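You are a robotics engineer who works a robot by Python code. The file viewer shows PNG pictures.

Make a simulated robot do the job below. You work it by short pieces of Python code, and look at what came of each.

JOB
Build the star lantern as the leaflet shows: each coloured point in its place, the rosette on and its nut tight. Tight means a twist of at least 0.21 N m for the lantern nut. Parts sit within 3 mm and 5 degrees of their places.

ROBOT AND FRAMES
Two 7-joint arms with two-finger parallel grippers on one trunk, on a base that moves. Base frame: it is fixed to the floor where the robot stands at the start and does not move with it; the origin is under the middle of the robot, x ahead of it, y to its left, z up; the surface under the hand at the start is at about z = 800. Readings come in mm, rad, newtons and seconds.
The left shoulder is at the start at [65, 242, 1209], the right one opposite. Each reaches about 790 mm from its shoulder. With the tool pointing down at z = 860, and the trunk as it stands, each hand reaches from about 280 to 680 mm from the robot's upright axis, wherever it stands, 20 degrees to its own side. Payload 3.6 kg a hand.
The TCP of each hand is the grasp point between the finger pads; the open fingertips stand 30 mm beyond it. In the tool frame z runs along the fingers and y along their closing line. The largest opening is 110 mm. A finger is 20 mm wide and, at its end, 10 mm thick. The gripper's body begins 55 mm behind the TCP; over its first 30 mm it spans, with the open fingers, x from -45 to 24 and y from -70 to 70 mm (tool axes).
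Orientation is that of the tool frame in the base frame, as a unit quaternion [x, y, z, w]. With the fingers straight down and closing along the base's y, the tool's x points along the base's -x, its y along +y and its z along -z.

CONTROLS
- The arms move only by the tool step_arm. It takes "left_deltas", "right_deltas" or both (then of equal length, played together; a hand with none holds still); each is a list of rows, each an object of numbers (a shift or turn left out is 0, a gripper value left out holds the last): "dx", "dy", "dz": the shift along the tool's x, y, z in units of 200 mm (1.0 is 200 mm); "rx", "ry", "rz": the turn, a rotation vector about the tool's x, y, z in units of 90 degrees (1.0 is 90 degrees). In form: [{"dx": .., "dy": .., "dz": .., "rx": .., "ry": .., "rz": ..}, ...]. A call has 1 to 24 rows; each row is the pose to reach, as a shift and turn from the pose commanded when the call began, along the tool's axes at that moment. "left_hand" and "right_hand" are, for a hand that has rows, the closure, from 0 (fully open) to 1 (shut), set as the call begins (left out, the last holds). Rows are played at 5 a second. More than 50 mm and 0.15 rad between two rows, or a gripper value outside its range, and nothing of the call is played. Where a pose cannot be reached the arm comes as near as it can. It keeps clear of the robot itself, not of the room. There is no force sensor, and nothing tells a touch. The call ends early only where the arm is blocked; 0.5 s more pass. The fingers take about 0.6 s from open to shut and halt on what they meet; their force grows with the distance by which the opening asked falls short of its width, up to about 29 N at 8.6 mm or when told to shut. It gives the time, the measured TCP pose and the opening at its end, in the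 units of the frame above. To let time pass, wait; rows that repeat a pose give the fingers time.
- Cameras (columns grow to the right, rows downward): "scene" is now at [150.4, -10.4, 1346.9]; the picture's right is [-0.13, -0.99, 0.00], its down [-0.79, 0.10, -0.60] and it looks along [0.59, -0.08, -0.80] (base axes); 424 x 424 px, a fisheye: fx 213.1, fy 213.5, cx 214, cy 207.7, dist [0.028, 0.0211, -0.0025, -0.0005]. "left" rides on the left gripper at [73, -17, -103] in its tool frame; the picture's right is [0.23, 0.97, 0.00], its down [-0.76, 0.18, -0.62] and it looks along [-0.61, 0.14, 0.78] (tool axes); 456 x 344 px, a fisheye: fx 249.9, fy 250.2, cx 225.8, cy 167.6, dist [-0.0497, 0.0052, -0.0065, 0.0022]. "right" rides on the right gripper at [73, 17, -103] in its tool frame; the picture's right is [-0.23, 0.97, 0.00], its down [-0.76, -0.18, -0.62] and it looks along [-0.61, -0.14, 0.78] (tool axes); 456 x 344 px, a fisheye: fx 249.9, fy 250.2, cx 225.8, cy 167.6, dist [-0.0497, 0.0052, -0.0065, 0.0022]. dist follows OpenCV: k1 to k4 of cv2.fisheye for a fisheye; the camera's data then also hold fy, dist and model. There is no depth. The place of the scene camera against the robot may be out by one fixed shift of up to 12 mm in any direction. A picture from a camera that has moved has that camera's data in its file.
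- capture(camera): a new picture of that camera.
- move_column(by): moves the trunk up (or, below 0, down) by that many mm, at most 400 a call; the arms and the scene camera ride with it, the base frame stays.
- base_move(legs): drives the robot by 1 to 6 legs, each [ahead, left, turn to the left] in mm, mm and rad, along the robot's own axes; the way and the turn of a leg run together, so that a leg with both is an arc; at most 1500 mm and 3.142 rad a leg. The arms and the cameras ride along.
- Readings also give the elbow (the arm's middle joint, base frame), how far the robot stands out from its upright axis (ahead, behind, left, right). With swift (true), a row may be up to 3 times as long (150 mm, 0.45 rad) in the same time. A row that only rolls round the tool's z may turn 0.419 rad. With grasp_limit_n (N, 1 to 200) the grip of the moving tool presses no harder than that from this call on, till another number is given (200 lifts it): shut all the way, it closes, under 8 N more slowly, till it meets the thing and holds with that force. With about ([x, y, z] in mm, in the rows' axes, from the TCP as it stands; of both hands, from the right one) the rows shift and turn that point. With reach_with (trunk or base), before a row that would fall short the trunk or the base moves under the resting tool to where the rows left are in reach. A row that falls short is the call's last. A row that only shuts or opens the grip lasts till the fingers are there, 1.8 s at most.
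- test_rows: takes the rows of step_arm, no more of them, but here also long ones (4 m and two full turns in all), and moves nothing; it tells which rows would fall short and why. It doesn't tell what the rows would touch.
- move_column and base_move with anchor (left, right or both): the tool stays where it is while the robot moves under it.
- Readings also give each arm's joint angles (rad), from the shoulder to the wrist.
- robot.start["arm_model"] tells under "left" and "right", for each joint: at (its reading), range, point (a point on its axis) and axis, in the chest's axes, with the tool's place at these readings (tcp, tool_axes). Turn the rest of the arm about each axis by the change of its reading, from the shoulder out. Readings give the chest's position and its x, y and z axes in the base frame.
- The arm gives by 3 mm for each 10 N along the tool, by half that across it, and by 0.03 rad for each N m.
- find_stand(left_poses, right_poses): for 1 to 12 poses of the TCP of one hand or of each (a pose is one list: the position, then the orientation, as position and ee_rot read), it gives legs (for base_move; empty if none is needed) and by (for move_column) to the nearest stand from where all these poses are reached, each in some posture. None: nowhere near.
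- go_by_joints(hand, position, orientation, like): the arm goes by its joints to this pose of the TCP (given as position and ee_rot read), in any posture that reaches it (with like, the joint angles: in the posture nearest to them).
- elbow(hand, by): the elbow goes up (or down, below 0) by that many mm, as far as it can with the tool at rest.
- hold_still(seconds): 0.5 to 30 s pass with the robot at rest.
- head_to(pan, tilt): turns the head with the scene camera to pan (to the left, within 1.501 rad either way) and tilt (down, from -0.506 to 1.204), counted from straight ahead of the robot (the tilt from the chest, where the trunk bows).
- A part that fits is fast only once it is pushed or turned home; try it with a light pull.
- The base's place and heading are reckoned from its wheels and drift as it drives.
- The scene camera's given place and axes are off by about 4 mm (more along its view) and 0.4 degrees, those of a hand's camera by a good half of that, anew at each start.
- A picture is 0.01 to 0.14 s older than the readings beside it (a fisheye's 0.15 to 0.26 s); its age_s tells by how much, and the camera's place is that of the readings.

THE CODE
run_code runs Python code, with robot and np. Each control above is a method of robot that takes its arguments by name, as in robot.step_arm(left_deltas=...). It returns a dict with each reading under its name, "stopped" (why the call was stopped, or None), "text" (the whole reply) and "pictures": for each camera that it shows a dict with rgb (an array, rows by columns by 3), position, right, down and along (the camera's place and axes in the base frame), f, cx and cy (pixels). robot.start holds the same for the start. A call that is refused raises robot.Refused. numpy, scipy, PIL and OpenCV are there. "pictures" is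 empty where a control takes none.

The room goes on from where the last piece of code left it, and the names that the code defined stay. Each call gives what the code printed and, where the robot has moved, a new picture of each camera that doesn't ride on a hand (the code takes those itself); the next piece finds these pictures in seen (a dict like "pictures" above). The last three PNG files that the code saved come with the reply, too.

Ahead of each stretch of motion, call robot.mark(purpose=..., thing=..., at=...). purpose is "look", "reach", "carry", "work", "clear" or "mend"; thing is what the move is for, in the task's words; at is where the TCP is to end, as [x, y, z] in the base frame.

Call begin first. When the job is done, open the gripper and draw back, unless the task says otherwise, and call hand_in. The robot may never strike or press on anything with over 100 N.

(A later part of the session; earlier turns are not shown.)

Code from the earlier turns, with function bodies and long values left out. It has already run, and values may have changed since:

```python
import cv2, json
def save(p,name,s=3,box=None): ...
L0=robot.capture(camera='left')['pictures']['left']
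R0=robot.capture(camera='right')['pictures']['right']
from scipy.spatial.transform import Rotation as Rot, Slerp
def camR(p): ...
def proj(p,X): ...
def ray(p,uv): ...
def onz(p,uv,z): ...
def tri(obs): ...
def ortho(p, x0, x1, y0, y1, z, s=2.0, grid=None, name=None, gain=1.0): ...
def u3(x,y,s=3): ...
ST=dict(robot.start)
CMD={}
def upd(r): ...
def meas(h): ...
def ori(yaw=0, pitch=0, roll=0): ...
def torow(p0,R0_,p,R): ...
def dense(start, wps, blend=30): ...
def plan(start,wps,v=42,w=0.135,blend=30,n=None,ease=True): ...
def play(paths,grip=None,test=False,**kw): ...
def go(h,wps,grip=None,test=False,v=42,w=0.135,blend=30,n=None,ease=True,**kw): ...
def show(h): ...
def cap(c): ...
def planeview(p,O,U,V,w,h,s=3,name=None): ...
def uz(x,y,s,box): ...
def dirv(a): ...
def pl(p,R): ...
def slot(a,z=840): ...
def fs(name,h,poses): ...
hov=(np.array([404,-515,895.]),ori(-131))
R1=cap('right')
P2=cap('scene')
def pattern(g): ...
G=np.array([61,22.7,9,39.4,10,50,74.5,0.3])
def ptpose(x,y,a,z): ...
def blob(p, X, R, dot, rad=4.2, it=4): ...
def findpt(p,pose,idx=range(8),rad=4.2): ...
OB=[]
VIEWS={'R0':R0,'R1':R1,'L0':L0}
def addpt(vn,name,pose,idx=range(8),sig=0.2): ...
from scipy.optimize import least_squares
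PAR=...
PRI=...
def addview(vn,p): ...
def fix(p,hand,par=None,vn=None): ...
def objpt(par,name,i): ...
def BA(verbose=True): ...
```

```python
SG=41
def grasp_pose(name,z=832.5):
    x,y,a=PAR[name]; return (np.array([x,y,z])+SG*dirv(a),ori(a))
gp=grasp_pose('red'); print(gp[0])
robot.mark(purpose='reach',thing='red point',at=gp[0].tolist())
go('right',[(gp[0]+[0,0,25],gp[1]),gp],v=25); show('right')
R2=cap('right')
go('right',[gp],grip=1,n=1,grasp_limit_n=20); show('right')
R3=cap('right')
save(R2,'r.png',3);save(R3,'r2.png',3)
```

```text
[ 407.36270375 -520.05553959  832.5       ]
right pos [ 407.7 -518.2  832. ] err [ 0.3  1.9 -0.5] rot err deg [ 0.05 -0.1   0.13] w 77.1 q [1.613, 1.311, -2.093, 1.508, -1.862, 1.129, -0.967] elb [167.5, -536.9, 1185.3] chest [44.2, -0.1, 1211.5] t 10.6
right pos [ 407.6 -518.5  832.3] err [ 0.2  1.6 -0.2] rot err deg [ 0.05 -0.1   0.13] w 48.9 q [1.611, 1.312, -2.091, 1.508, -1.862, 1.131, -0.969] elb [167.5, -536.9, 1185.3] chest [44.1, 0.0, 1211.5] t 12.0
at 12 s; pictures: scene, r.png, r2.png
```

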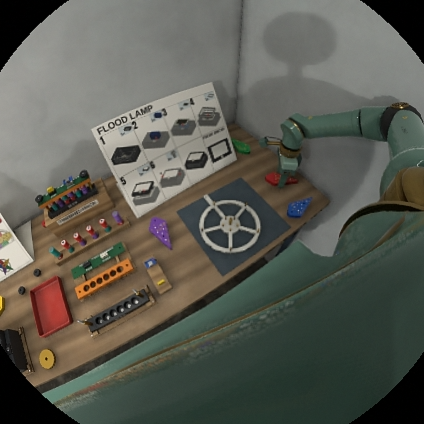

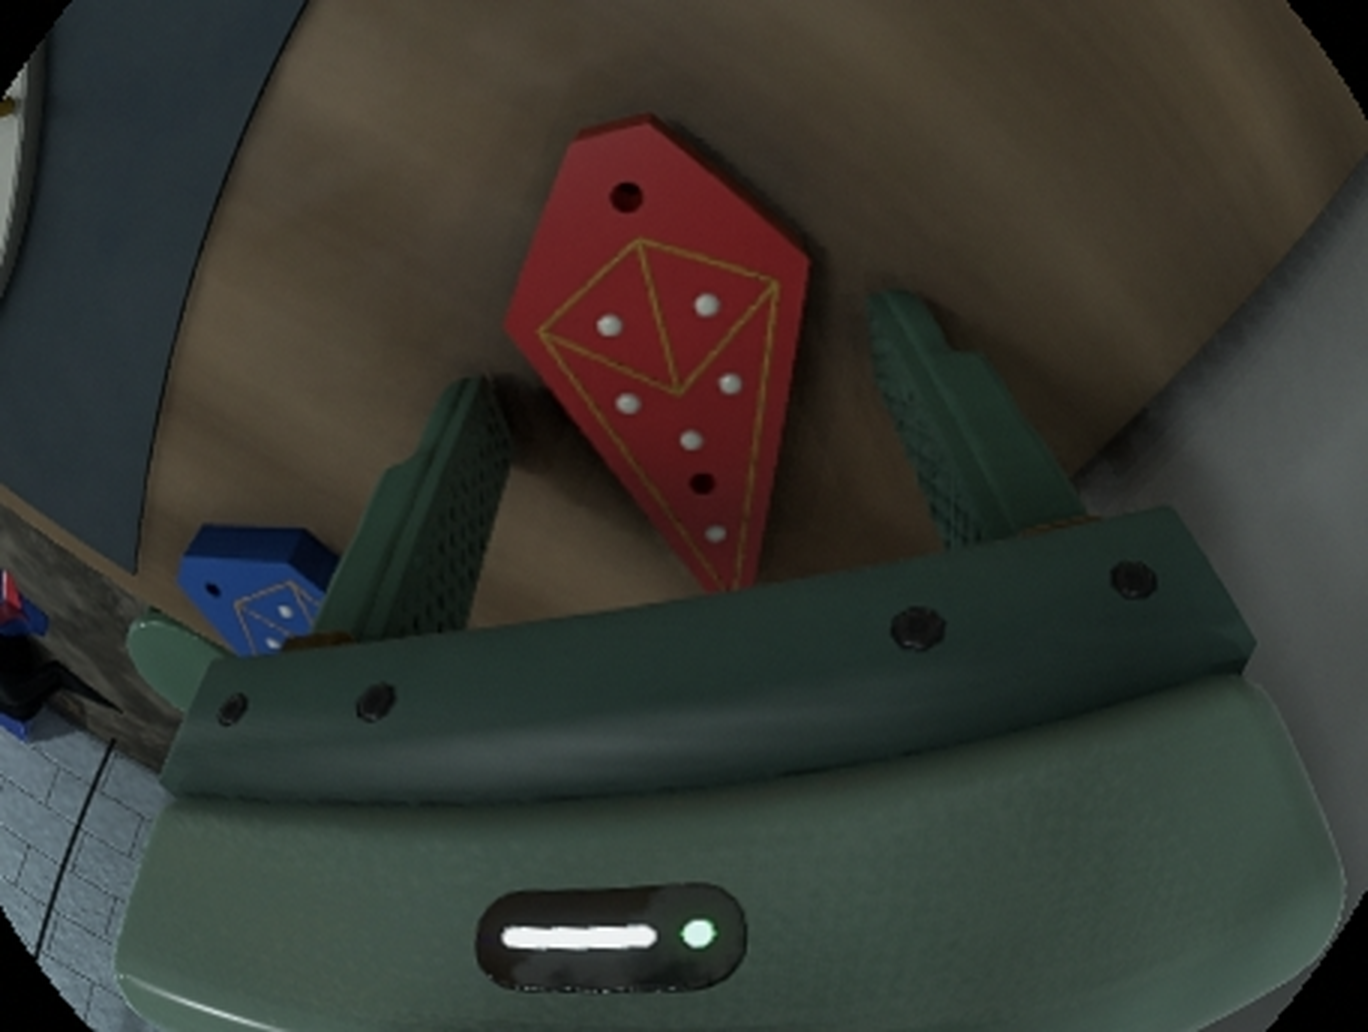

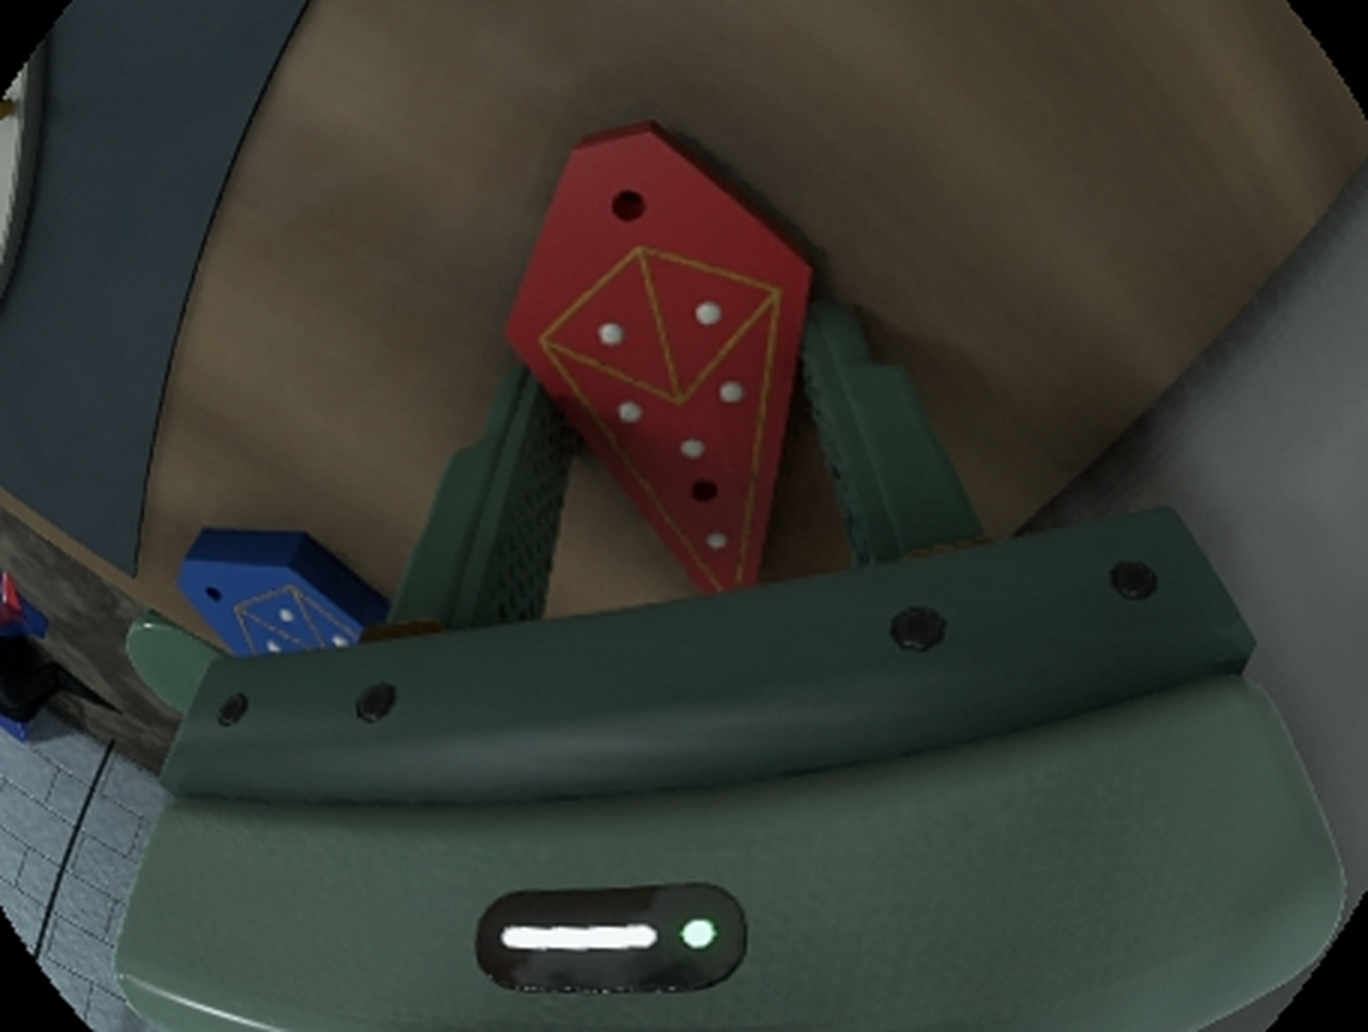

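```python
import time
def cap2(c):
    cap(c); time.sleep(0.3); return cap(c)
addview('R3',R3)
PAR['red2']=PAR['red'].copy()
def predpose(name): return ptpose(*PAR[name],PAR['zt'][0])
def addobj(vn,name,idx=range(8),sig=0.2,pose=None):
    p=fix(VIEWS[vn],vn[0]); pose=pose or predpose(name); o=findpt(p,pose,idx)
    for i,(uv,pk,d) in o.items(): OB.append((vn,name,i,uv,sig if i>=2 else sig*1.5))
    print(vn,name,[(i,(onz(p,uv,pose[0][2])-pose[0]-pose[1].apply(pattern(G)[i]))[:2].round(1).tolist(),int(pk),float(round(d,1))) for i,(uv,pk,d) in o.items()])
G=PAR['G'].copy()
addobj('R3','red2'); addobj('R3','blue',[0,2,3])
r=BA()
C=np.array([363,-257,0.])
hv=(slot(0,890),ori(0))
robot.mark(purpose='carry',thing='red point',at=slot(0,840).tolist())
p0,Rq=CMD['right']
go('right',[(p0+[0,0,45],Rq),(np.array([418,-400,905.]),ori(-75)),hv],blend=40); show('right')
R4=cap2('right')
save(R4,'r.png',3)
```

```text
R3 red2 [(0, [-0.8, -0.8], 49, 5.5), (1, [-1.3, -0.9], 30, 5.5), (2, [-1.2, -0.7], 86, 4.1), (3, [-1.2, -0.6], 85, 4.1), (4, [-1.3, -0.7], 66, 4.2), (5, [-1.2, -0.7], 64, 4.2), (6, [-1.3, -0.9], 59, 4.2), (7, [-1.5, -1.0], 49, 4.2)]
R3 blue [(0, [-1.0, -0.0], 54, 5.2), (2, [-1.4, -0.0], 89, 4.4), (3, [-1.5, 0.0], 87, 4.3)]
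rms px 0.106 max 0.41
heR [ 0.06  1.65  0.51 -2.88 -0.09 -1.35] +- [0.98 1.13 1.21 1.95 2.18 2.44]
heL [-0.45 -1.05 -0.14  1.08 -0.64  1.39] +- [1.39 1.28 1.33 2.72 2.54 2.77]
G [61.66 22.69  8.98 39.61  9.91 50.58 75.56  0.22] +- [0.29 0.15 0.06 0.19 0.07 0.23 0.29 0.19]
zt [814.07] +- [1.56]
red [ 434.02 -488.77 -130.94] +- [0.67 0.79 0.23]
purple [495.83 -81.95 178.93] +- [0.82 0.73 0.28]
blue [ 284.04 -446.68  -91.14] +- [0.64 0.71 0.31]
vR0 [ 0.02  0.03  0.03 -0.19  0.1   0.01] +- 
vR1 [-0.03  0.16 -0.1  -0.48 -0.08 -0.19] +- 
vL0 [-0.02 -0.04 -0.    0.12 -0.07  0.15] +- 
vR3 [ 0.01 -0.14  0.09  0.37 -0.03  0.03] +- 
red2 [ 433.44 -489.31 -131.1 ] +- [0.73 0.83 0.21]
right pos [ 423.3 -256.1  890.6] err [-1.7  0.9  0.6] rot err deg [-0.23 -0.11  0.  ] w 48.9 q [1.847, 0.88, -2.185, 1.983, -2.049, 1.265, -2.388] elb [280.3, -466.7, 1222.2] chest [47.1, 0.3, 1208.8] t 16.3
at 16 s; pictures: scene, r.png
```

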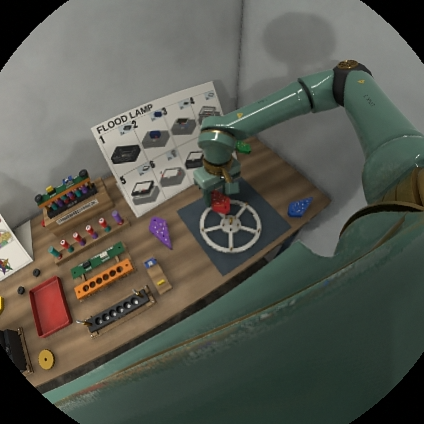

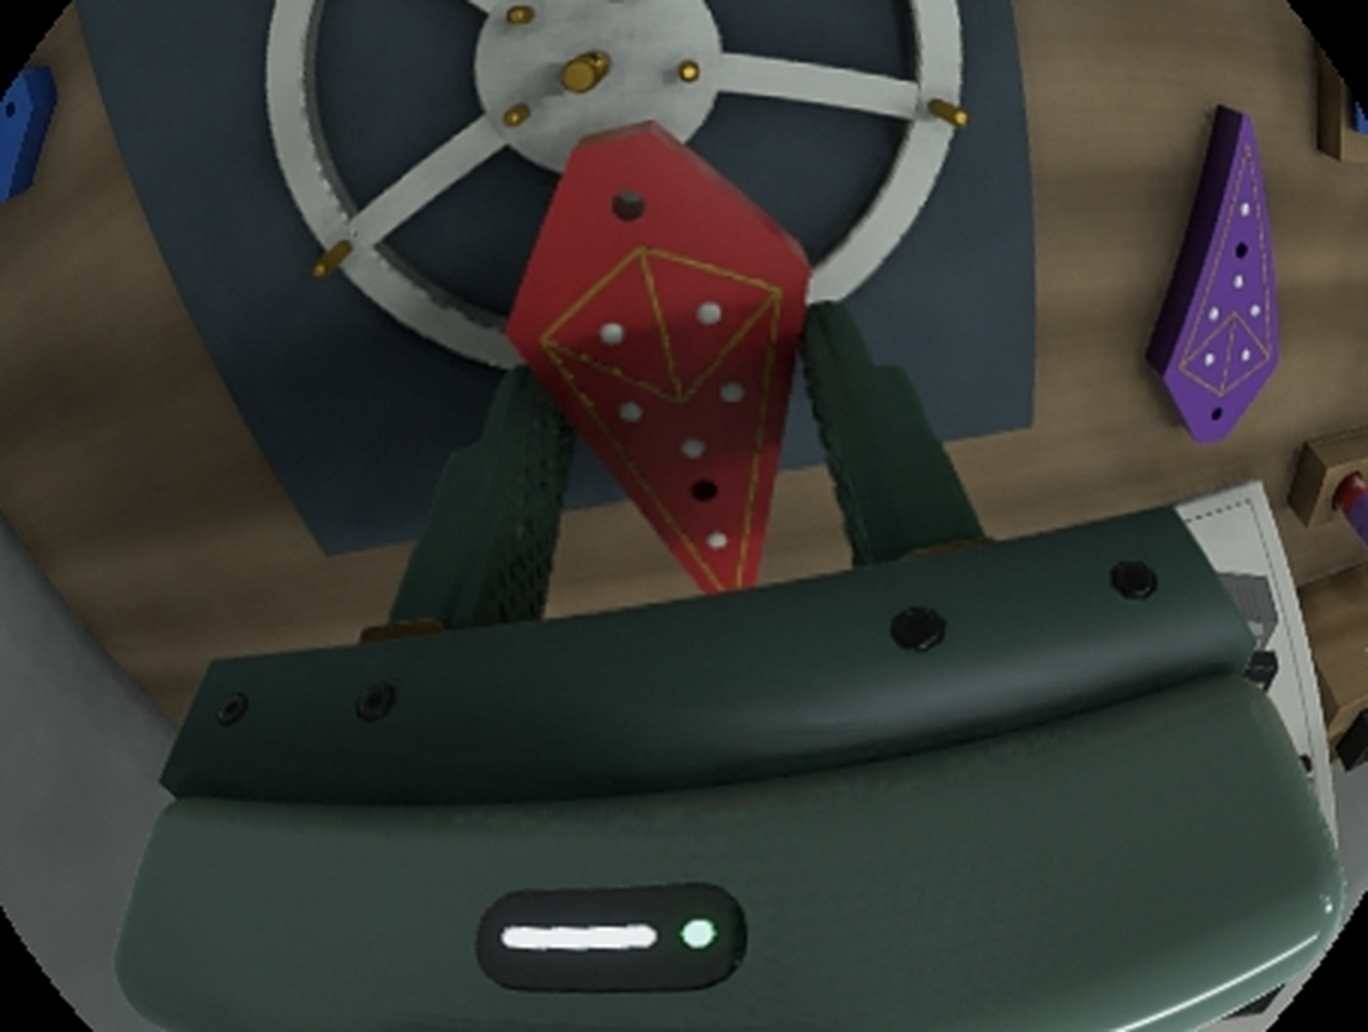

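```python
addview('R4',R4); addobj('R4','purple')
r=BA(False)
ortho(fix(R4,'R',vn='R4'),300,470,-360,-155,808,6,10,'o.png',1.3)
ortho(fix(R0,'R',vn='R0'),300,470,-360,-155,808,6,10,'o2.png',1.3)
save(R4,'r.png',10,(150,0,250,60))
```

```text
R4 purple [(0, [-1.7, 0.3], 72, 5.1), (1, [-1.6, -0.1], 76, 5.3), (2, [-1.8, 0.5], 118, 4.1), (3, [-1.8, 0.4], 112, 4.1), (4, [-1.7, 0.5], 109, 4.2), (5, [-1.8, 0.4], 111, 4.2), (6, [-1.8, 0.3], 110, 4.1), (7, [-1.6, 0.1], 109, 4.0)]
at 16 s; pictures: o.png, o2.png, r.png
```

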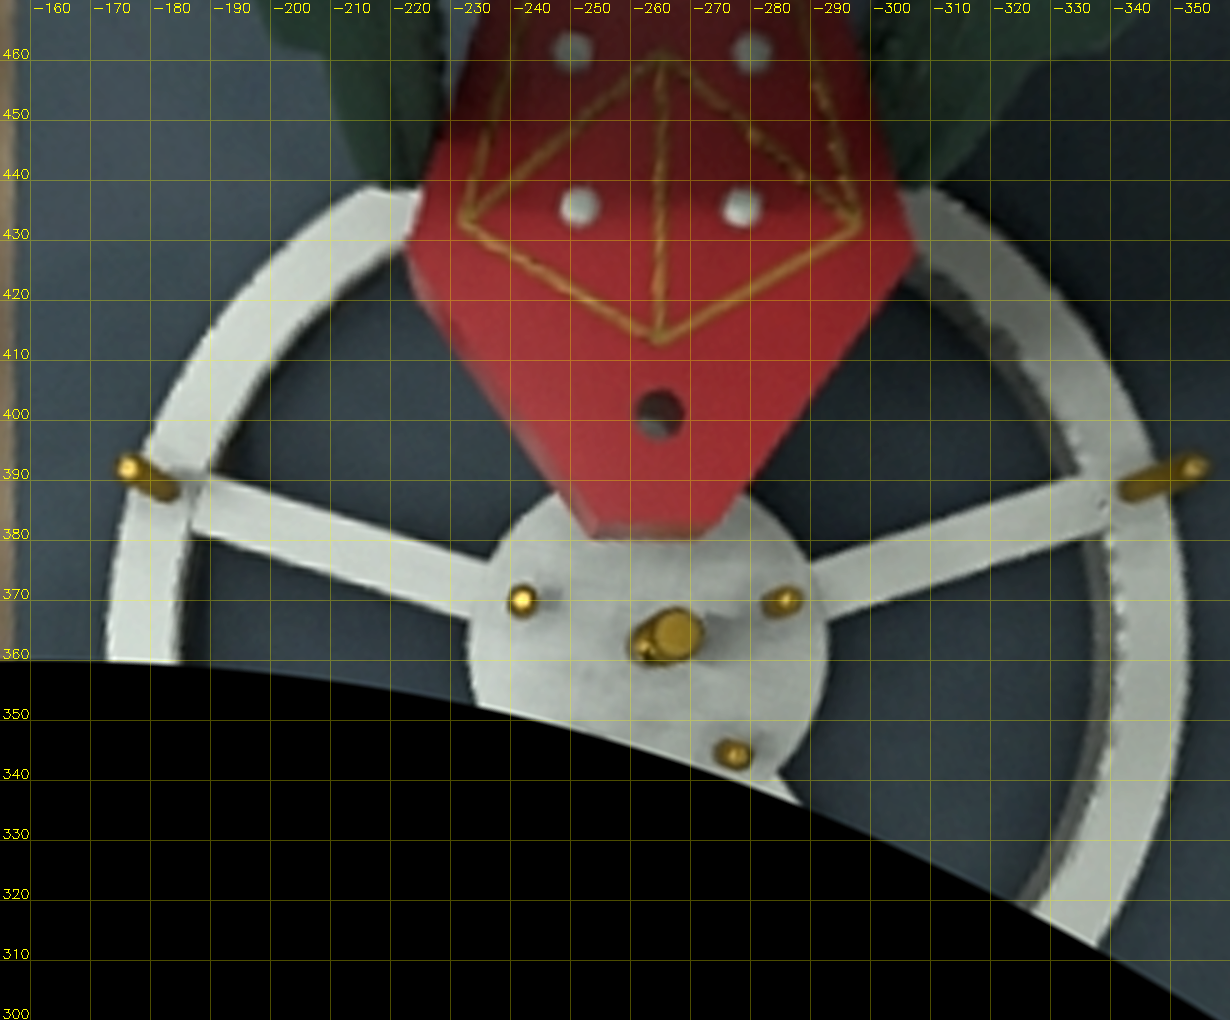

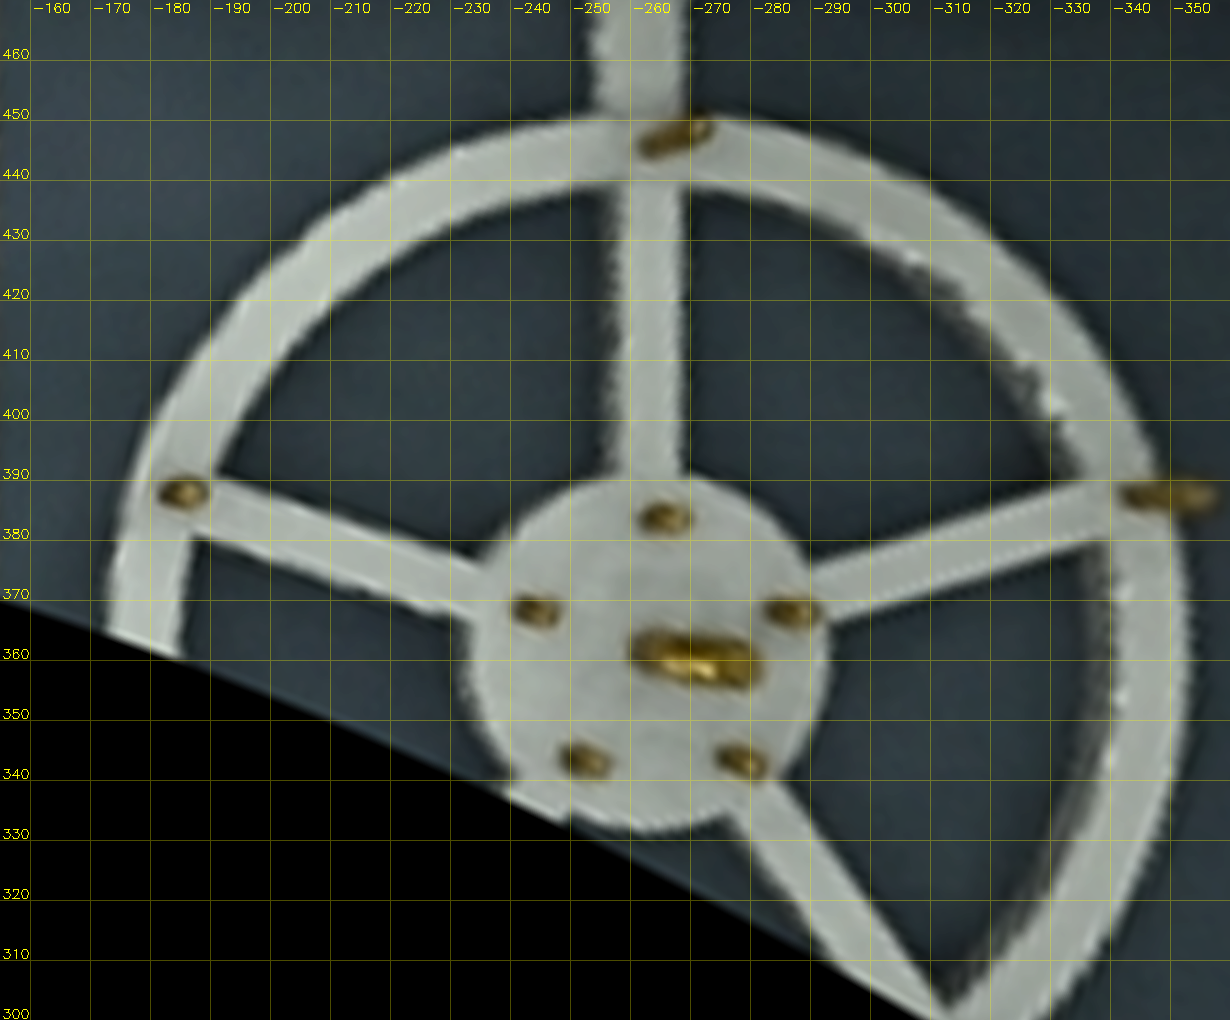

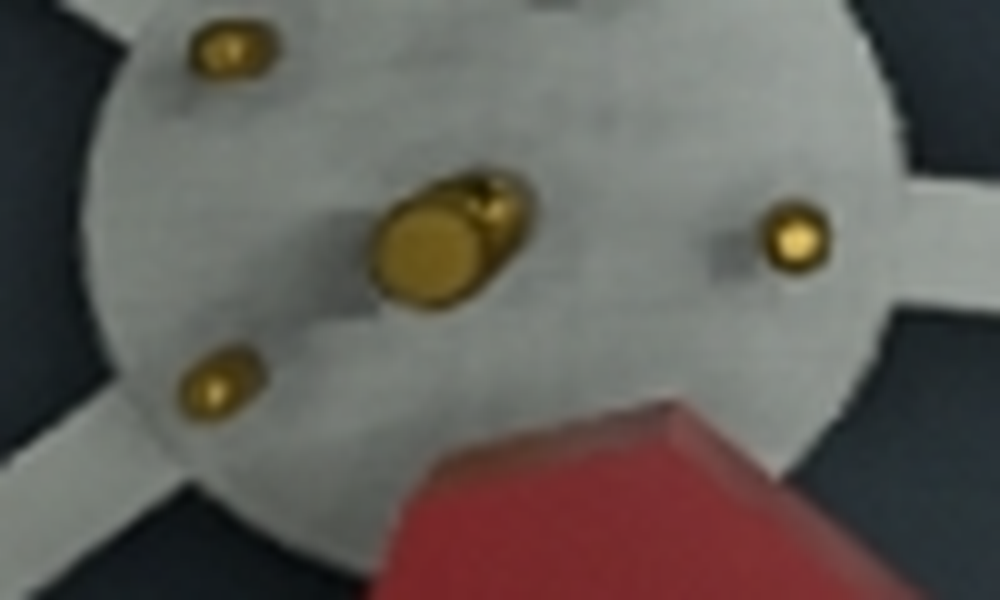

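```python
PAR['fr']=np.array([362.2,-263,0.]); PAR['FG']=np.array([808,90,78,30,5,22,6.])  # z, ring out, ring in, hub, spoke half, r_in, inner peg mid height
PRI['FG']=(PAR['FG'].copy(),np.array([4,2,2,2,1,2,3.]))
EO=[];PO=[]
def samp(p,X):
    uv=proj(p,X).astype(np.float32); sh=uv.shape[:-1]
    c=cv2.remap(p['rgb'].astype(np.float32),uv[...,0].reshape(-1,1),uv[...,1].reshape(-1,1),cv2.INTER_CUBIC)
    return c.reshape(sh+(3,)),uv
def frame_samples(fr,FG):
    z,ro,ri,rh,ws=FG[:5]; c=np.array([fr[0],fr[1],z]); out=[]
    for k in range(5):
        a0=fr[2]+72*k
        for a in np.arange(10,63,3.): out.append((('ro',k),c+ro*dirv(a0+a),dirv(a0+a))); out.append((('ri',k),c+ri*dirv(a0+a),-dirv(a0+a)))
        for a in np.arange(18,55,6.): out.append((('rh',k),c+rh*dirv(a0+a),dirv(a0+a)))
        for s in (1,-1):
            for r_ in np.arange(36,73,4.): out.append((('sp',k,s),c+r_*dirv(a0)+s*ws*dirv(a0+90),s*dirv(a0+90)))
    return out
def frame_edges(p,fr,FG,rng=3.0):
    out=[]; t=np.arange(-rng-1,rng+1.01,.2)
    for key,X,n in frame_samples(fr,FG):
        v=X-p['position']
        if (v@n)/abs(v[2])<-0.01: continue
        tn=np.cross([0,0,1],n)
        c,uv=samp(p,X+t[:,None,None]*n+np.array([-1,0,1.])[None,:,None]*tn)
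        if uv[...,0].min()<2 or uv[...,1].min()<2 or uv[...,0].max()>453 or uv[...,1].max()>341 or np.hypot(uv[...,0]-p['cx'],uv[...,1]-p['cy']).max()>252: continue
        c=c.mean(1); a=c[:5].mean(0); b=c[-5:].mean(0); lum=c@[.299,.587,.114]
        if a.min()<0.85*a.max() or a.mean()<1.7*b.mean() or not(b[2]>b[0]*1.08 and b[2]>b[1]*1.0) or b.mean()<12: continue
        mid=(lum[:5].mean()+lum[-5:].mean())/2; i=np.where((lum[:-1]>=mid)&(lum[1:]<mid))[0]
        if len(i)!=1: continue
        i=i[0]; tt=t[i]+.2*(lum[i]-mid)/(lum[i]-lum[i+1])
        if abs(tt)>rng-.7: continue
        out.append((key,proj(p,X+tt*n)))
    return out
def edge_res(p,fr,FG,keys,uv):
    z,ro,ri,rh,ws=FG[:5]; X=onz(p,uv,z)[:,:2]-fr[:2]; rr=np.hypot(*X.T); r=np.zeros(len(keys))
    for j,k in enumerate(keys):
        if k[0]=='sp': r[j]=k[2]*(X[j]@dirv(fr[2]+72*k[1]+90)[:2])-ws
        else: r[j]=rr[j]-{'ro':ro,'ri':ri,'rh':rh}[k[0]]
    return r
def addframe(vn,name='fr',sig=0.3):
    global EO
    p=fix(VIEWS[vn],vn[0],vn=vn); e=frame_edges(p,PAR[name],PAR['FG'])
    EO=[x for x in EO if x[0]!=vn]
    if e:
        EO.append((vn,name,[k for k,_ in e],np.array([u for _,u in e]),sig))
        r=edge_res(p,PAR[name],PAR['FG'],EO[-1][2],EO[-1][3]); print(vn,len(e),'edges rms',r.std().round(2))
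def pegc(par,name,k):
    fr=par[name];FG=par['FG']; return np.array([fr[0],fr[1],FG[0]+FG[6]])+FG[5]*dirv(fr[2]+72*k)
def findpeg(p,X,rad=6):
    g=np.arange(-rad,rad+.01,.25);A,B=np.meshgrid(g,g);rr=np.hypot(A,B);X=X.copy()
    for it in range(4):
        c,uv=samp(p,X+np.stack([A,B,0*A],-1)); b=c[...,2]; bg=np.percentile(b[rr<rad],75)
        w=np.clip((0.72-b/bg)/0.25,0,1)*(rr<rad)
        X=X+np.array([(w*A).sum(),(w*B).sum(),0])/w.sum()
    return proj(p,X)
def addpegs(vn,ks,name='fr',rad=5.5):
    p=fix(VIEWS[vn],vn[0],vn=vn)
    for k in ks: PO.append((vn,name,k,findpeg(p,pegc(PAR,name,k),rad),0.25))
def BA(verbose=True,free=None):
    keys=list(PAR) if free is None else free; sz=[len(PAR[k]) for k in keys]; off=np.r_[0,np.cumsum(sz)]
    un=lambda x:{**PAR,**{k:x[off[i]:off[i+1]] for i,k in enumerate(keys)}}
    grp={}
    for vn,name,i,uv,s in OB: grp.setdefault((vn,name),[]).append((i,uv,s))
    grp={k:(np.array([a[0] for a in v]),np.array([a[1] for a in v]),np.array([a[2] for a in v])) for k,v in grp.items()}
    def res(x,raw=False):
        par=un(x); cams={vn:fix(p,vn[0],par,vn) for vn,p in VIEWS.items()}; r=[];d={}
        for (vn,name),(i,uv,s) in grp.items():
            e=proj(cams[vn],objpt(par,name,i))-uv; r.append((e/s[:,None]).ravel()); d[vn+name]=np.sqrt((e**2).mean()).round(2)
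        for vn,name,ks,uv,s in EO:
            e=edge_res(cams[vn],par[name],par['FG'],ks,uv); r.append(e/s); d[vn+name]=np.sqrt((e**2).mean()).round(2)
        for vn,name,k,uv,s in PO:
            e=proj(cams[vn],pegc(par,name,k))-uv; r.append(e/s); d[vn+'peg%d'%k]=np.abs(e).max().round(2)
        if raw: return d
        for k,(m,s) in PRI.items(): r.append((par[k]-m)/s)
        return np.concatenate(r)
    x0=np.concatenate([PAR[k] for k in keys])
    s=least_squares(res,x0,x_scale='jac',loss='soft_l1',f_scale=2,max_nfev=25)
    PAR.update(un(s.x)); sd=un(np.sqrt(np.diag(np.linalg.pinv(s.jac.T@s.jac))))
    if verbose:
        print({k:float(v) for k,v in res(s.x,True).items()})
        for k in keys:
            sc=np.r_[1,1,1,1000,1000,1000] if k[:2]=='he' or k[0]=='v' else 1
            print(k,(PAR[k]*sc).round(2),'+-',(sd[k]*sc).round(2) if k[0]!='v' else '')
for vn in('R0','R1','R4'): addframe(vn)
addpegs('R4',[1,4,3]); addpegs('R0',[0,1,2,3,4],rad=6.3)
BA(False)
for vn in('R0','R1','R4'): addframe(vn)
BA()
```

```text
R0 112 edges rms 0.62
R1 36 edges rms 0.99
R4 83 edges rms 0.12
R0 111 edges rms 0.11
R1 34 edges rms 0.15
R4 83 edges rms 0.09
{'R1red': 0.13, 'R0red': 0.09, 'R0purple': 0.13, 'L0purple': 0.08, 'R1blue': 0.11, 'R0blue': 0.12, 'R3red2': 0.14, 'R3blue': 0.07, 'R4purple': 0.08, 'R0fr': 0.12, 'R1fr': 0.14, 'R4fr': 0.09, 'R4peg1': 0.79, 'R4peg4': 0.12, 'R4peg3': 3.99, 'R0peg0': 0.07, 'R0peg1': 0.04, 'R0peg2': 0.08, 'R0peg3': 0.09, 'R0peg4': 0.06}
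heR [-0.14  2.54  1.01  0.15 -1.05  0.54] +- [0.47 1.   1.16 1.28 1.63 1.91]
heL [-0.26 -1.26 -0.08  1.11 -0.5   1.77] +- [1.34 1.3  1.32 2.71 2.49 2.81]
G [61.73 22.77  9.   39.73  9.94 50.7  75.68  0.17] +- [0.23 0.13 0.06 0.16 0.06 0.19 0.22 0.15]
zt [813.63] +- [1.49]
red [ 433.42 -488.84 -131.01] +- [0.44 0.45 0.22]
purple [495.75 -81.94 178.85] +- [0.73 0.61 0.22]
blue [ 283.34 -446.51  -91.17] +- [0.44 0.37 0.29]
vR0 [ 0.06 -0.14 -0.03 -0.05  0.83 -0.53] +- 
vR1 [-0.06  0.23 -0.15 -0.28  0.06 -1.05] +- 
vL0 [-0.01 -0.04 -0.    0.12 -0.06  0.19] +- 
vR3 [ 0.03 -0.18  0.12  0.44  0.02  0.02] +- 
red2 [ 432.72 -489.55 -131.2 ] +- [0.48 0.46 0.19]
vR4 [-0.04  0.17  0.1  -0.08 -1.1   2.19] +- 
fr [ 3.6143e+02 -2.6263e+02 -4.0000e-02] +- [0.31 0.27 0.14]
FG [808.99  89.42  78.02  29.79   4.96  21.93   5.31] +- [1.49 0.18 0.16 0.09 0.05 0.13 0.39]
at 16 s; pictures: none, as the robot has not moved
```

```python
PO=[x for x in PO if not(x[0]=='R4' and x[2] in(1,3))]
for k in PRI:
    if k[0]=='v': PRI[k]=(np.zeros(6),np.r_[[.3]*3,[.0015]*3])
BA(False); G=PAR['G'].copy(); print(PAR['heR'],PAR['FG'],PAR['zt'],G)
def fitpt(p,pose,idx=range(8),tilt=0.01,zs=3.0):
    for it in range(2):
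        o=findpt(p,pose,idx); I=list(o); uv=np.array([o[i][0] for i in I]); s=np.array([.15 if i>=2 else .3 for i in I])
        def f(x):
            X=pose[0]+x[:3]+(Rot.from_rotvec(x[3:])*pose[1]).apply(pattern(G)[I])
            return np.r_[((proj(p,X)-uv)/s[:,None]).ravel(),x[3:5]/tilt,x[2]/zs]
        r=least_squares(f,np.zeros(6),loss='soft_l1',f_scale=2); x=r.x
        pose=(pose[0]+x[:3],Rot.from_rotvec(x[3:])*pose[1])
    return pose,np.sqrt((r.fun[:-3]**2).mean())*.15
def fitframe(p,fr):
    fr=np.array(fr,float)
    for it in range(3):
        e=frame_edges(p,fr,PAR['FG']); ks=[k for k,_ in e]; uv=np.array([u for _,u in e]); f0=fr.copy()
        r=least_squares(lambda x:np.r_[edge_res(p,x,PAR['FG'],ks,uv)/.15,(x-f0)/[3,3,1.]],fr,loss='soft_l1',f_scale=1.5); fr=r.x
    sd=np.sqrt(np.diag(np.linalg.inv(r.jac.T@r.jac)))
    return fr,len(e),(r.fun[:-3].std()*.15).round(2),sd.round(2)
HOLD={}
def yawof(R): v=R.apply([1,0,0]); return np.degrees(np.arctan2(v[1],v[0]))
def wrap(a): return (a+180)%360-180
def align(h,p,a,fr=None,idx=range(8)):
    q=fix(p,h[0].upper()); tp,tR=p['tcp']
    pose,rms=fitpt(q,(tp+tR.apply(HOLD[h][0]),tR*HOLD[h][1]),idx)
    HOLD[h]=(tR.inv().apply(pose[0]-tp),tR.inv()*pose[1])
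    f,n,frms,sd=fitframe(q,PAR['fr'] if fr is None else fr)
    L=G[0]; mid=pose[0]+pose[1].apply([L/2,0,-10]); want=np.array([f[0],f[1],0])+(PAR['FG'][5]+L/2)*dirv(f[2]+a)
    d=want-mid; d[2]=0; da=wrap(f[2]+a-yawof(pose[1])); nz=pose[1].apply([0,0,1])
    print('hold',HOLD[h][0].round(2),'rms',round(rms,2),'tilt',np.degrees(nz[:2]).round(2),'top z',(pose[0]+pose[1].apply([L/2,0,0]))[2].round(1),'| frame',f.round(2),n,frms,sd,'| shift',d[:2].round(2),'turn',round(da,2))
    return dict(d=d,da=da,mid=mid,pose=pose,fr=f,top=(pose[0]+pose[1].apply([L/2,0,0]))[2])
def corrected(h,A,dz):
    p,R=CMD[h]; Z=Rot.from_euler('z',A['da'],degrees=True); m=A['mid']
    return (m+Z.apply(p-m)+A['d']+[0,0,dz],Z*R)
tp,tR=R3['tcp']; ps=predpose('red2'); HOLD['right']=(tR.inv().apply(ps[0]-tp),tR.inv()*ps[1]); print(HOLD['right'][0])
A=align('right',R4,0)
t=corrected('right',A,(809+21+14)-A['top']); print(t[0])
go('right',[t],v=14); show('right')
R5=cap2('right'); A=align('right',R5,0); save(R5,'r.png',3)
```

```text
[-2.34522942e-01  2.47696455e+00  1.00247729e+00  1.37926593e-04
 -8.68351424e-04  5.46909597e-04] [808.99934086  89.39207291  78.00367447  29.77898675   4.9551013
  21.98074134   5.19682605] [813.60483062] [61.72448831 22.76525935  8.99909686 39.72854832  9.94381906 50.7040554
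 75.67712177  0.17097954]
[3.83530268e+01 4.90919419e-03 1.87649830e+01]
hold [39.28 -0.33 21.24] rms 0.22 tilt [-0.63 -0.48] top z 869.6 | frame [ 3.6121e+02 -2.6265e+02  1.6000e-01] 83 0.08 [0.03 0.03 0.03] | shift [-0.98 -5.97] turn 0.34
[ 424.01928842 -262.90871401  864.37614135]
right pos [ 424.1 -263.1  865.5] err [ 0.1 -0.2  1.1] rot err deg [-0.11 -0.11  0.11] w 48.9 q [1.787, 0.876, -2.196, 1.943, -2.072, 1.213, -2.388] elb [286.5, -466.6, 1209.9] chest [47.1, 0.3, 1208.8] t 17.3
hold [39.39  0.74 19.41] rms 0.14 tilt [-0.45 -0.73] top z 846.3 | frame [ 3.6158e+02 -2.6248e+02 -2.4000e-01] 82 0.29 [0.03 0.05 0.04] | shift [-1.26 -0.17] turn -0.34
at 17 s; pictures: scene, r.png
```

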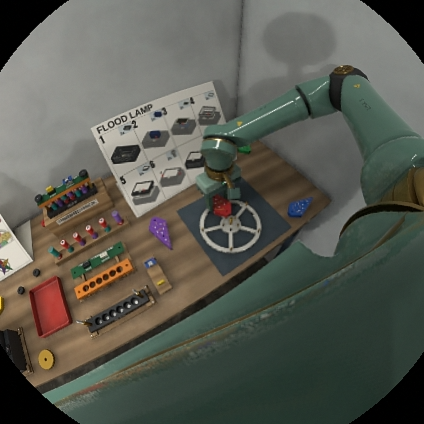

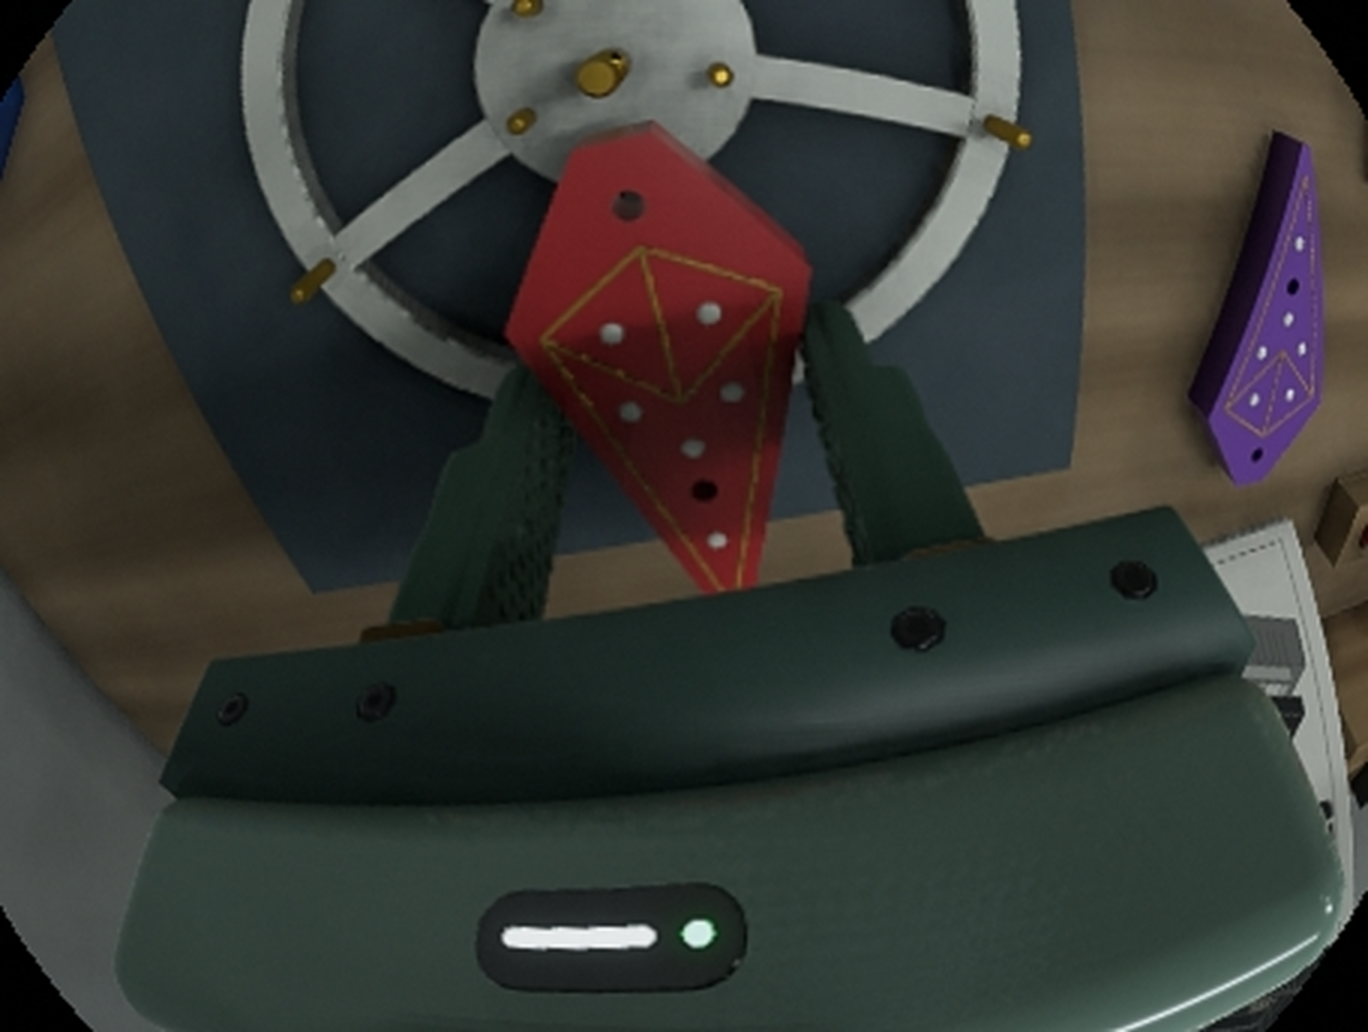

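```python
for n,p in(('R1',R1),('R3',R3),('R4',R4),('R5',R5)):
    tp,tR=p['tcp']; print(n,tR.inv().apply(p['position']-tp).round(2),np.degrees((tR.inv()*Rot.from_matrix(camR(p))).as_rotvec()).round(2),p['age_s'])
def incam(p,pose):
    Rc=Rot.from_matrix(camR(p)); return Rc.inv().apply(pose[0]-p['position']),Rc.inv()*pose[1]
def fromcam(p,pc):
    Rc=Rot.from_matrix(camR(p)); return np.array(p['position'])+Rc.apply(pc[0]),Rc*pc[1]
q3=fix(R3,'R',vn='R3'); PC=incam(q3,predpose('red2'))
for n,p in(('R3',R3),('R4',R4),('R5',R5)):
    q=fix(p,'R'); q['dotch']=1; pose=fromcam(q,PC); o=findpt(q,pose)
    print(n,[(o[i][0]-proj(q,pose[0]+pose[1].apply(pattern(G)[i]))).round(2).tolist() for i in o])
def fitframe(p,fr):
    # also frees the view's height and tilt a little
    fr=np.array(fr,float); x=np.r_[fr,0,0,0]; f0=fr.copy()
    def cam(x):
        q=dict(p); T=Rot.from_rotvec([x[4],x[5],0]); q['position']=np.array(p['position'])+[0,0,x[3]]
        for k in('right','down','along'): q[k]=T.apply(p[k])
        return q
    for it in range(3):
        e=frame_edges(cam(x),x[:3],PAR['FG']); ks=[k for k,_ in e]; uv=np.array([u for _,u in e])
        r=least_squares(lambda x:np.r_[edge_res(cam(x),x[:3],PAR['FG'],ks,uv)/.2,(x[:3]-f0)/[4,4,1.5],x[3]/.8,x[4:]/.002],x,loss='soft_l1',f_scale=1.5); x=r.x
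    return x[:3],cam(x),'n %d rms %.2f dz %.2f tilt %.1f %.1f'%(len(e),r.fun[:-6].std()*.2,x[3],x[4]*1e3,x[5]*1e3)
for n,p in(('R4',R4),('R5',R5),('R5b',cap('right'))):
    f,q,info=fitframe(fix(p,'R'),PAR['fr']); pose=fromcam(q,PC)
    print(n,f.round(2),info,'holes',[(pose[0]+pose[1].apply([s,0,-10])).round(2) for s in(0,G[0])],'pegs',[(np.r_[f[:2],0]+(22+s)*dirv(f[2]))[:2].round(2) for s in(0,G[0])])
```

```text
R1 [  73.07   16.43 -103.29] [-27.35 -34.55  98.96] 0.205
R3 [  72.25   17.13 -103.85] [-27.44 -34.59  98.84] 0.194
R4 [  73.5    16.29 -101.61] [-27.57 -34.45  98.71] 0.186
R5 [  73.26   17.38 -103.18] [-27.45 -34.45  98.78] 0.205
R3 [[0.41, -0.15], [0.18, 0.09], [-0.02, 0.03], [-0.07, -0.02], [-0.05, 0.04], [0.01, -0.07], [0.07, 0.01], [0.1, 0.06]]
R4 [[0.03, 0.98], [0.07, -0.07], [0.59, -0.21], [0.49, -0.43], [0.26, 0.26], [0.47, -0.03], [0.31, 0.08], [0.38, -0.0]]
R5 [[0.55, -0.01], [0.19, -0.02], [0.61, -0.18], [0.53, -0.38], [0.31, 0.26], [0.47, -0.02], [0.34, 0.1], [0.37, -0.03]]
R4 [ 3.6090e+02 -2.6271e+02  1.7000e-01] n 83 rms 0.07 dz -0.01 tilt -0.3 1.5 holes [array([ 383.79, -256.8 ,  859.62]), array([ 445.52, -257.01,  859.83])] pegs [array([ 382.9 , -262.65]), array([ 444.63, -262.47])]
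R5 [ 3.6136e+02 -2.6302e+02 -2.0000e-01] n 82 rms 0.08 dz 1.09 tilt -0.9 2.5 holes [array([ 384.48, -263.18,  837.14]), array([ 446.2 , -262.98,  837.19])] pegs [array([ 383.36, -263.09]), array([ 445.08, -263.3 ])]
R5b [ 3.6137e+02 -2.6302e+02 -2.0000e-01] n 82 rms 0.08 dz 1.10 tilt -0.9 2.4 holes [array([ 384.48, -263.18,  837.14]), array([ 446.21, -262.98,  837.2 ])] pegs [array([ 383.36, -263.09]), array([ 445.09, -263.31])]
at 17 s; pictures: none, as the robot has not moved
```

```python
PCS={'right':PC}; DOTCH={'right':1,'left':2}
def align(h,p,a,fr=None,idx=range(1,8),free=False):
    f,q,info=fitframe(fix(p,h[0].upper()),PAR['fr'] if fr is None else fr); q['dotch']=DOTCH[h]
    pose0=fromcam(q,PCS[h]); pose=pose0
    for it in range(2):
        o=findpt(q,pose,idx); I=list(o); uv=np.array([o[i][0] for i in I]); s=np.array([.2 if i>=2 else .3 for i in I])
        def mk(x): return pose0[0]+x[:3],Rot.from_rotvec(x[3:])*pose0[1]
        def fn(x):
            P_,R_=mk(x); return np.r_[((proj(q,P_+R_.apply(pattern(G)[I]))-uv)/s[:,None]).ravel(),x[3:5]/(.05 if free else .001),x[2]/(3 if free else .05)]
        r=least_squares(fn,np.zeros(6),loss='soft_l1',f_scale=2); pose=mk(r.x)
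    L=G[0]; mid=pose[0]+pose[1].apply([L/2,0,-12]); want=np.array([f[0],f[1],0])+(PAR['FG'][5]+L/2)*dirv(f[2]+a)
    d=want-mid; d[2]=0; da=wrap(f[2]+a-yawof(pose[1])); nz=pose[1].apply([0,0,1]); top=(pose[0]+pose[1].apply([L/2,0,0]))[2]
    print('slip',r.x[:3].round(2),np.degrees(r.x[3:]).round(2),'rms %.2f'%(np.sqrt((r.fun[:-3]**2).mean())*.2),'tilt',np.degrees(nz[:2]).round(2),'| frame',f.round(2),info,'| shift',d[:2].round(2),'turn %.2f'%da,'gap %.1f'%(top-14-PAR['FG'][0]))
    return dict(d=d,da=da,mid=mid,pose=pose,fr=f,top=top,gap=top-14-PAR['FG'][0])
A=align('right',R5,0)
go('right',[corrected('right',A,-5)],n=2); show('right')
R6=cap2('right'); A=align('right',R6,0)
```

```text
slip [0.01 0.38 0.  ] [ 0.   -0.01 -0.18] rms 0.13 tilt [-0.06  0.15] | frame [ 3.6136e+02 -2.6302e+02 -2.0000e-01] n 82 rms 0.08 dz 1.09 tilt -0.9 2.5 | shift [-1.16 -0.4 ] turn -0.20 gap 24.2
right pos [ 422.1 -261.   858.3] err [-0.8  2.3 -1.1] rot err deg [-0.11 -0.11  0.2 ] w 48.9 q [1.772, 0.871, -2.197, 1.937, -2.08, 1.203, -2.379] elb [285.7, -466.5, 1207.6] chest [47.2, 0.3, 1208.8] t 18.0
slip [0.01 0.38 0.  ] [ 0.   -0.01 -0.19] rms 0.14 tilt [-0.02  0.18] | frame [ 3.6170e+02 -2.6301e+02 -2.0000e-01] n 84 rms 0.08 dz 2.46 tilt 0.1 2.1 | shift [-0.1  -0.05] turn -0.14 gap 18.9
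at 18 s; pictures: scene
```

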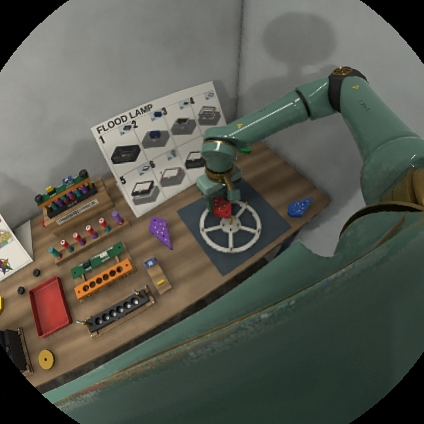

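```python
go('right',[corrected('right',A,-A['gap']-0.3)],v=5); show('right')
R7=cap2('right'); A=align('right',R7,0,free=True); save(R7,'r.png',3)
```

```text
right pos [ 422.1 -262.   842. ] err [-0.7  1.4  1.8] rot err deg [-0.11 -0.11 -0.  ] w 48.9 q [1.726, 0.855, -2.197, 1.901, -2.094, 1.168, -2.36] elb [287.5, -462.0, 1195.2] chest [45.6, -0.6, 1208.7] t 19.3
slip [-0.01  0.36  0.04] [ 0.43  0.11 -0.18] rms 0.25 tilt [ 0.03 -0.33] | frame [ 3.6163e+02 -2.6334e+02 -2.8000e-01] n 85 rms 0.10 dz -0.06 tilt -0.2 0.9 | shift [0.05 0.3 ] turn 0.24 gap 0.2
at 19 s; pictures: scene, r.png
```

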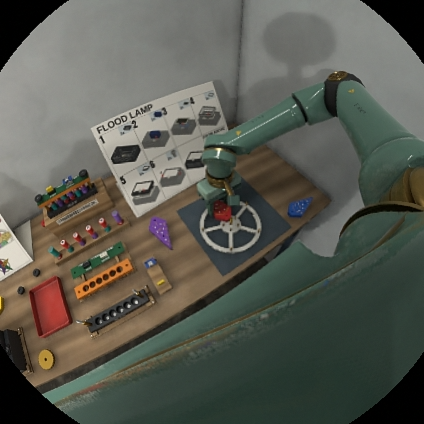

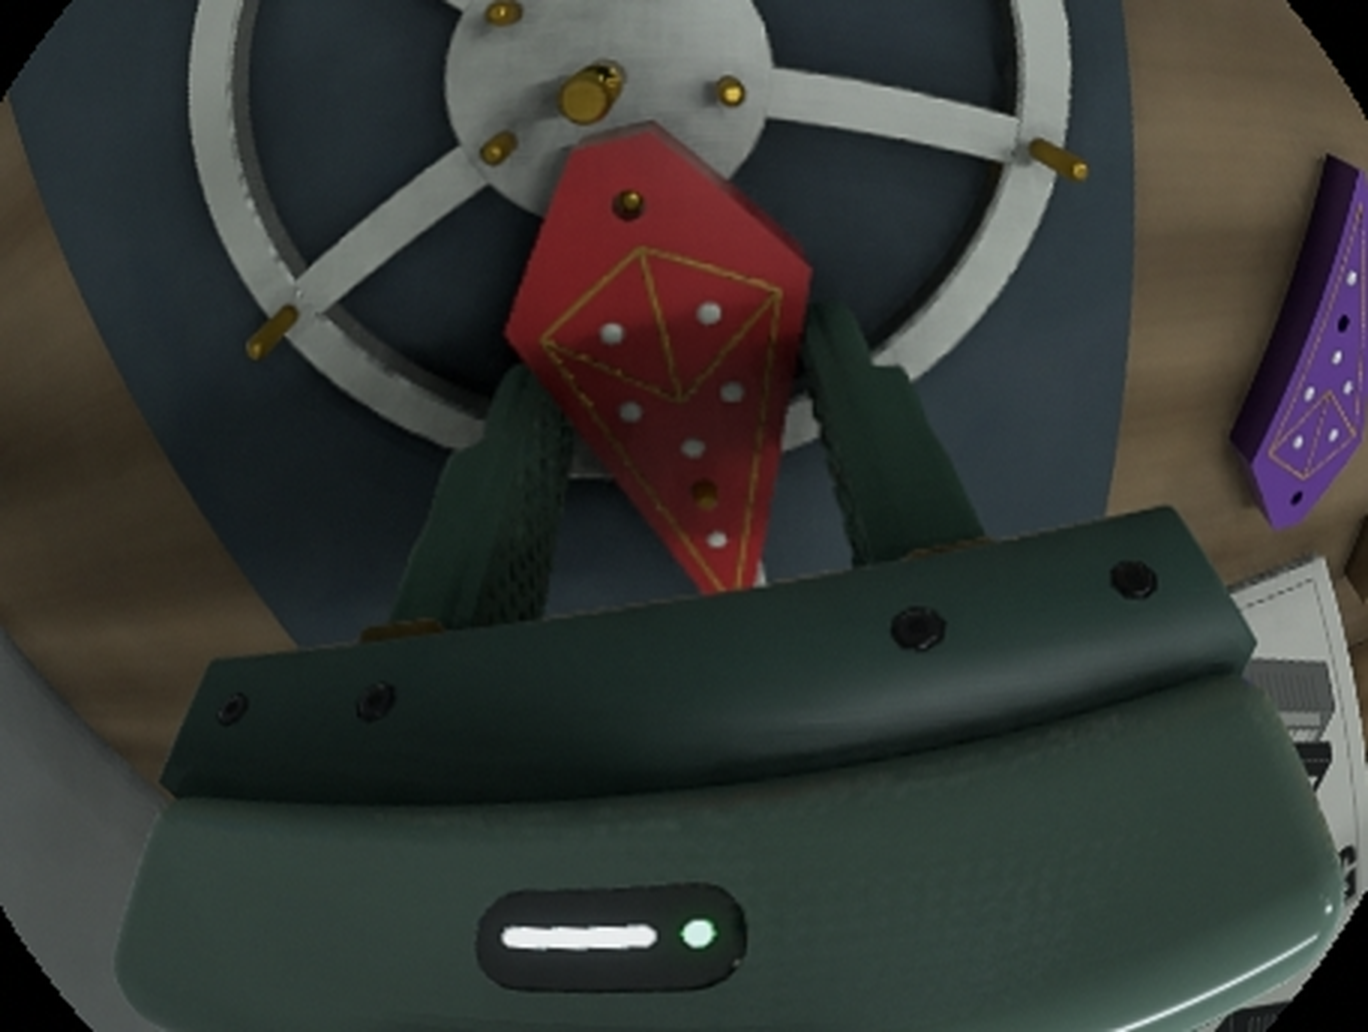

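```python
for k in PRI:
    if k[0]=='v': PRI[k]=(np.zeros(6),np.r_[[.7]*3,[.0015]*3])
def addview(vn,p):
    VIEWS[vn]=p; PAR['v'+vn]=np.zeros(6); PRI['v'+vn]=(np.zeros(6),np.r_[[.7]*3,[.0015]*3])
print(ST['stands out'])
p0,Rq=CMD['right']
lp=plan(CMD['left'],[(np.array([450,500,1020.]),ori(-60,42)),(np.array([450,500,1000.]),ori(-125,35))],blend=100)
rp=plan(CMD['right'],[(p0+[0,0,60],Rq),(np.array([330,-330,1000.]),ori(0))],blend=40)
print(len(lp),len(rp),play({'left':lp,'right':rp},test=True)['text'])
robot.mark(purpose='clear',thing='red point',at=[330,-330,1000])
go('right',[CMD['right']],grip=0.36,n=1)
R8=cap2('right'); A=align('right',R8,0,free=True)
```

```text
[481.0, 273.0, 617.0, 539.0]
19 6 every row is in reach
slip [-0.07  1.1   3.06] [-0.08  0.16 -0.24] rms 0.36 tilt [0.13 0.17] | frame [ 3.6250e+02 -2.6217e+02 -1.5000e-01] n 78 rms 0.07 dz -0.81 tilt 0.8 0.9 | shift [0.16 0.33] turn 0.31 gap 0.4
at 20 s; pictures: scene
```

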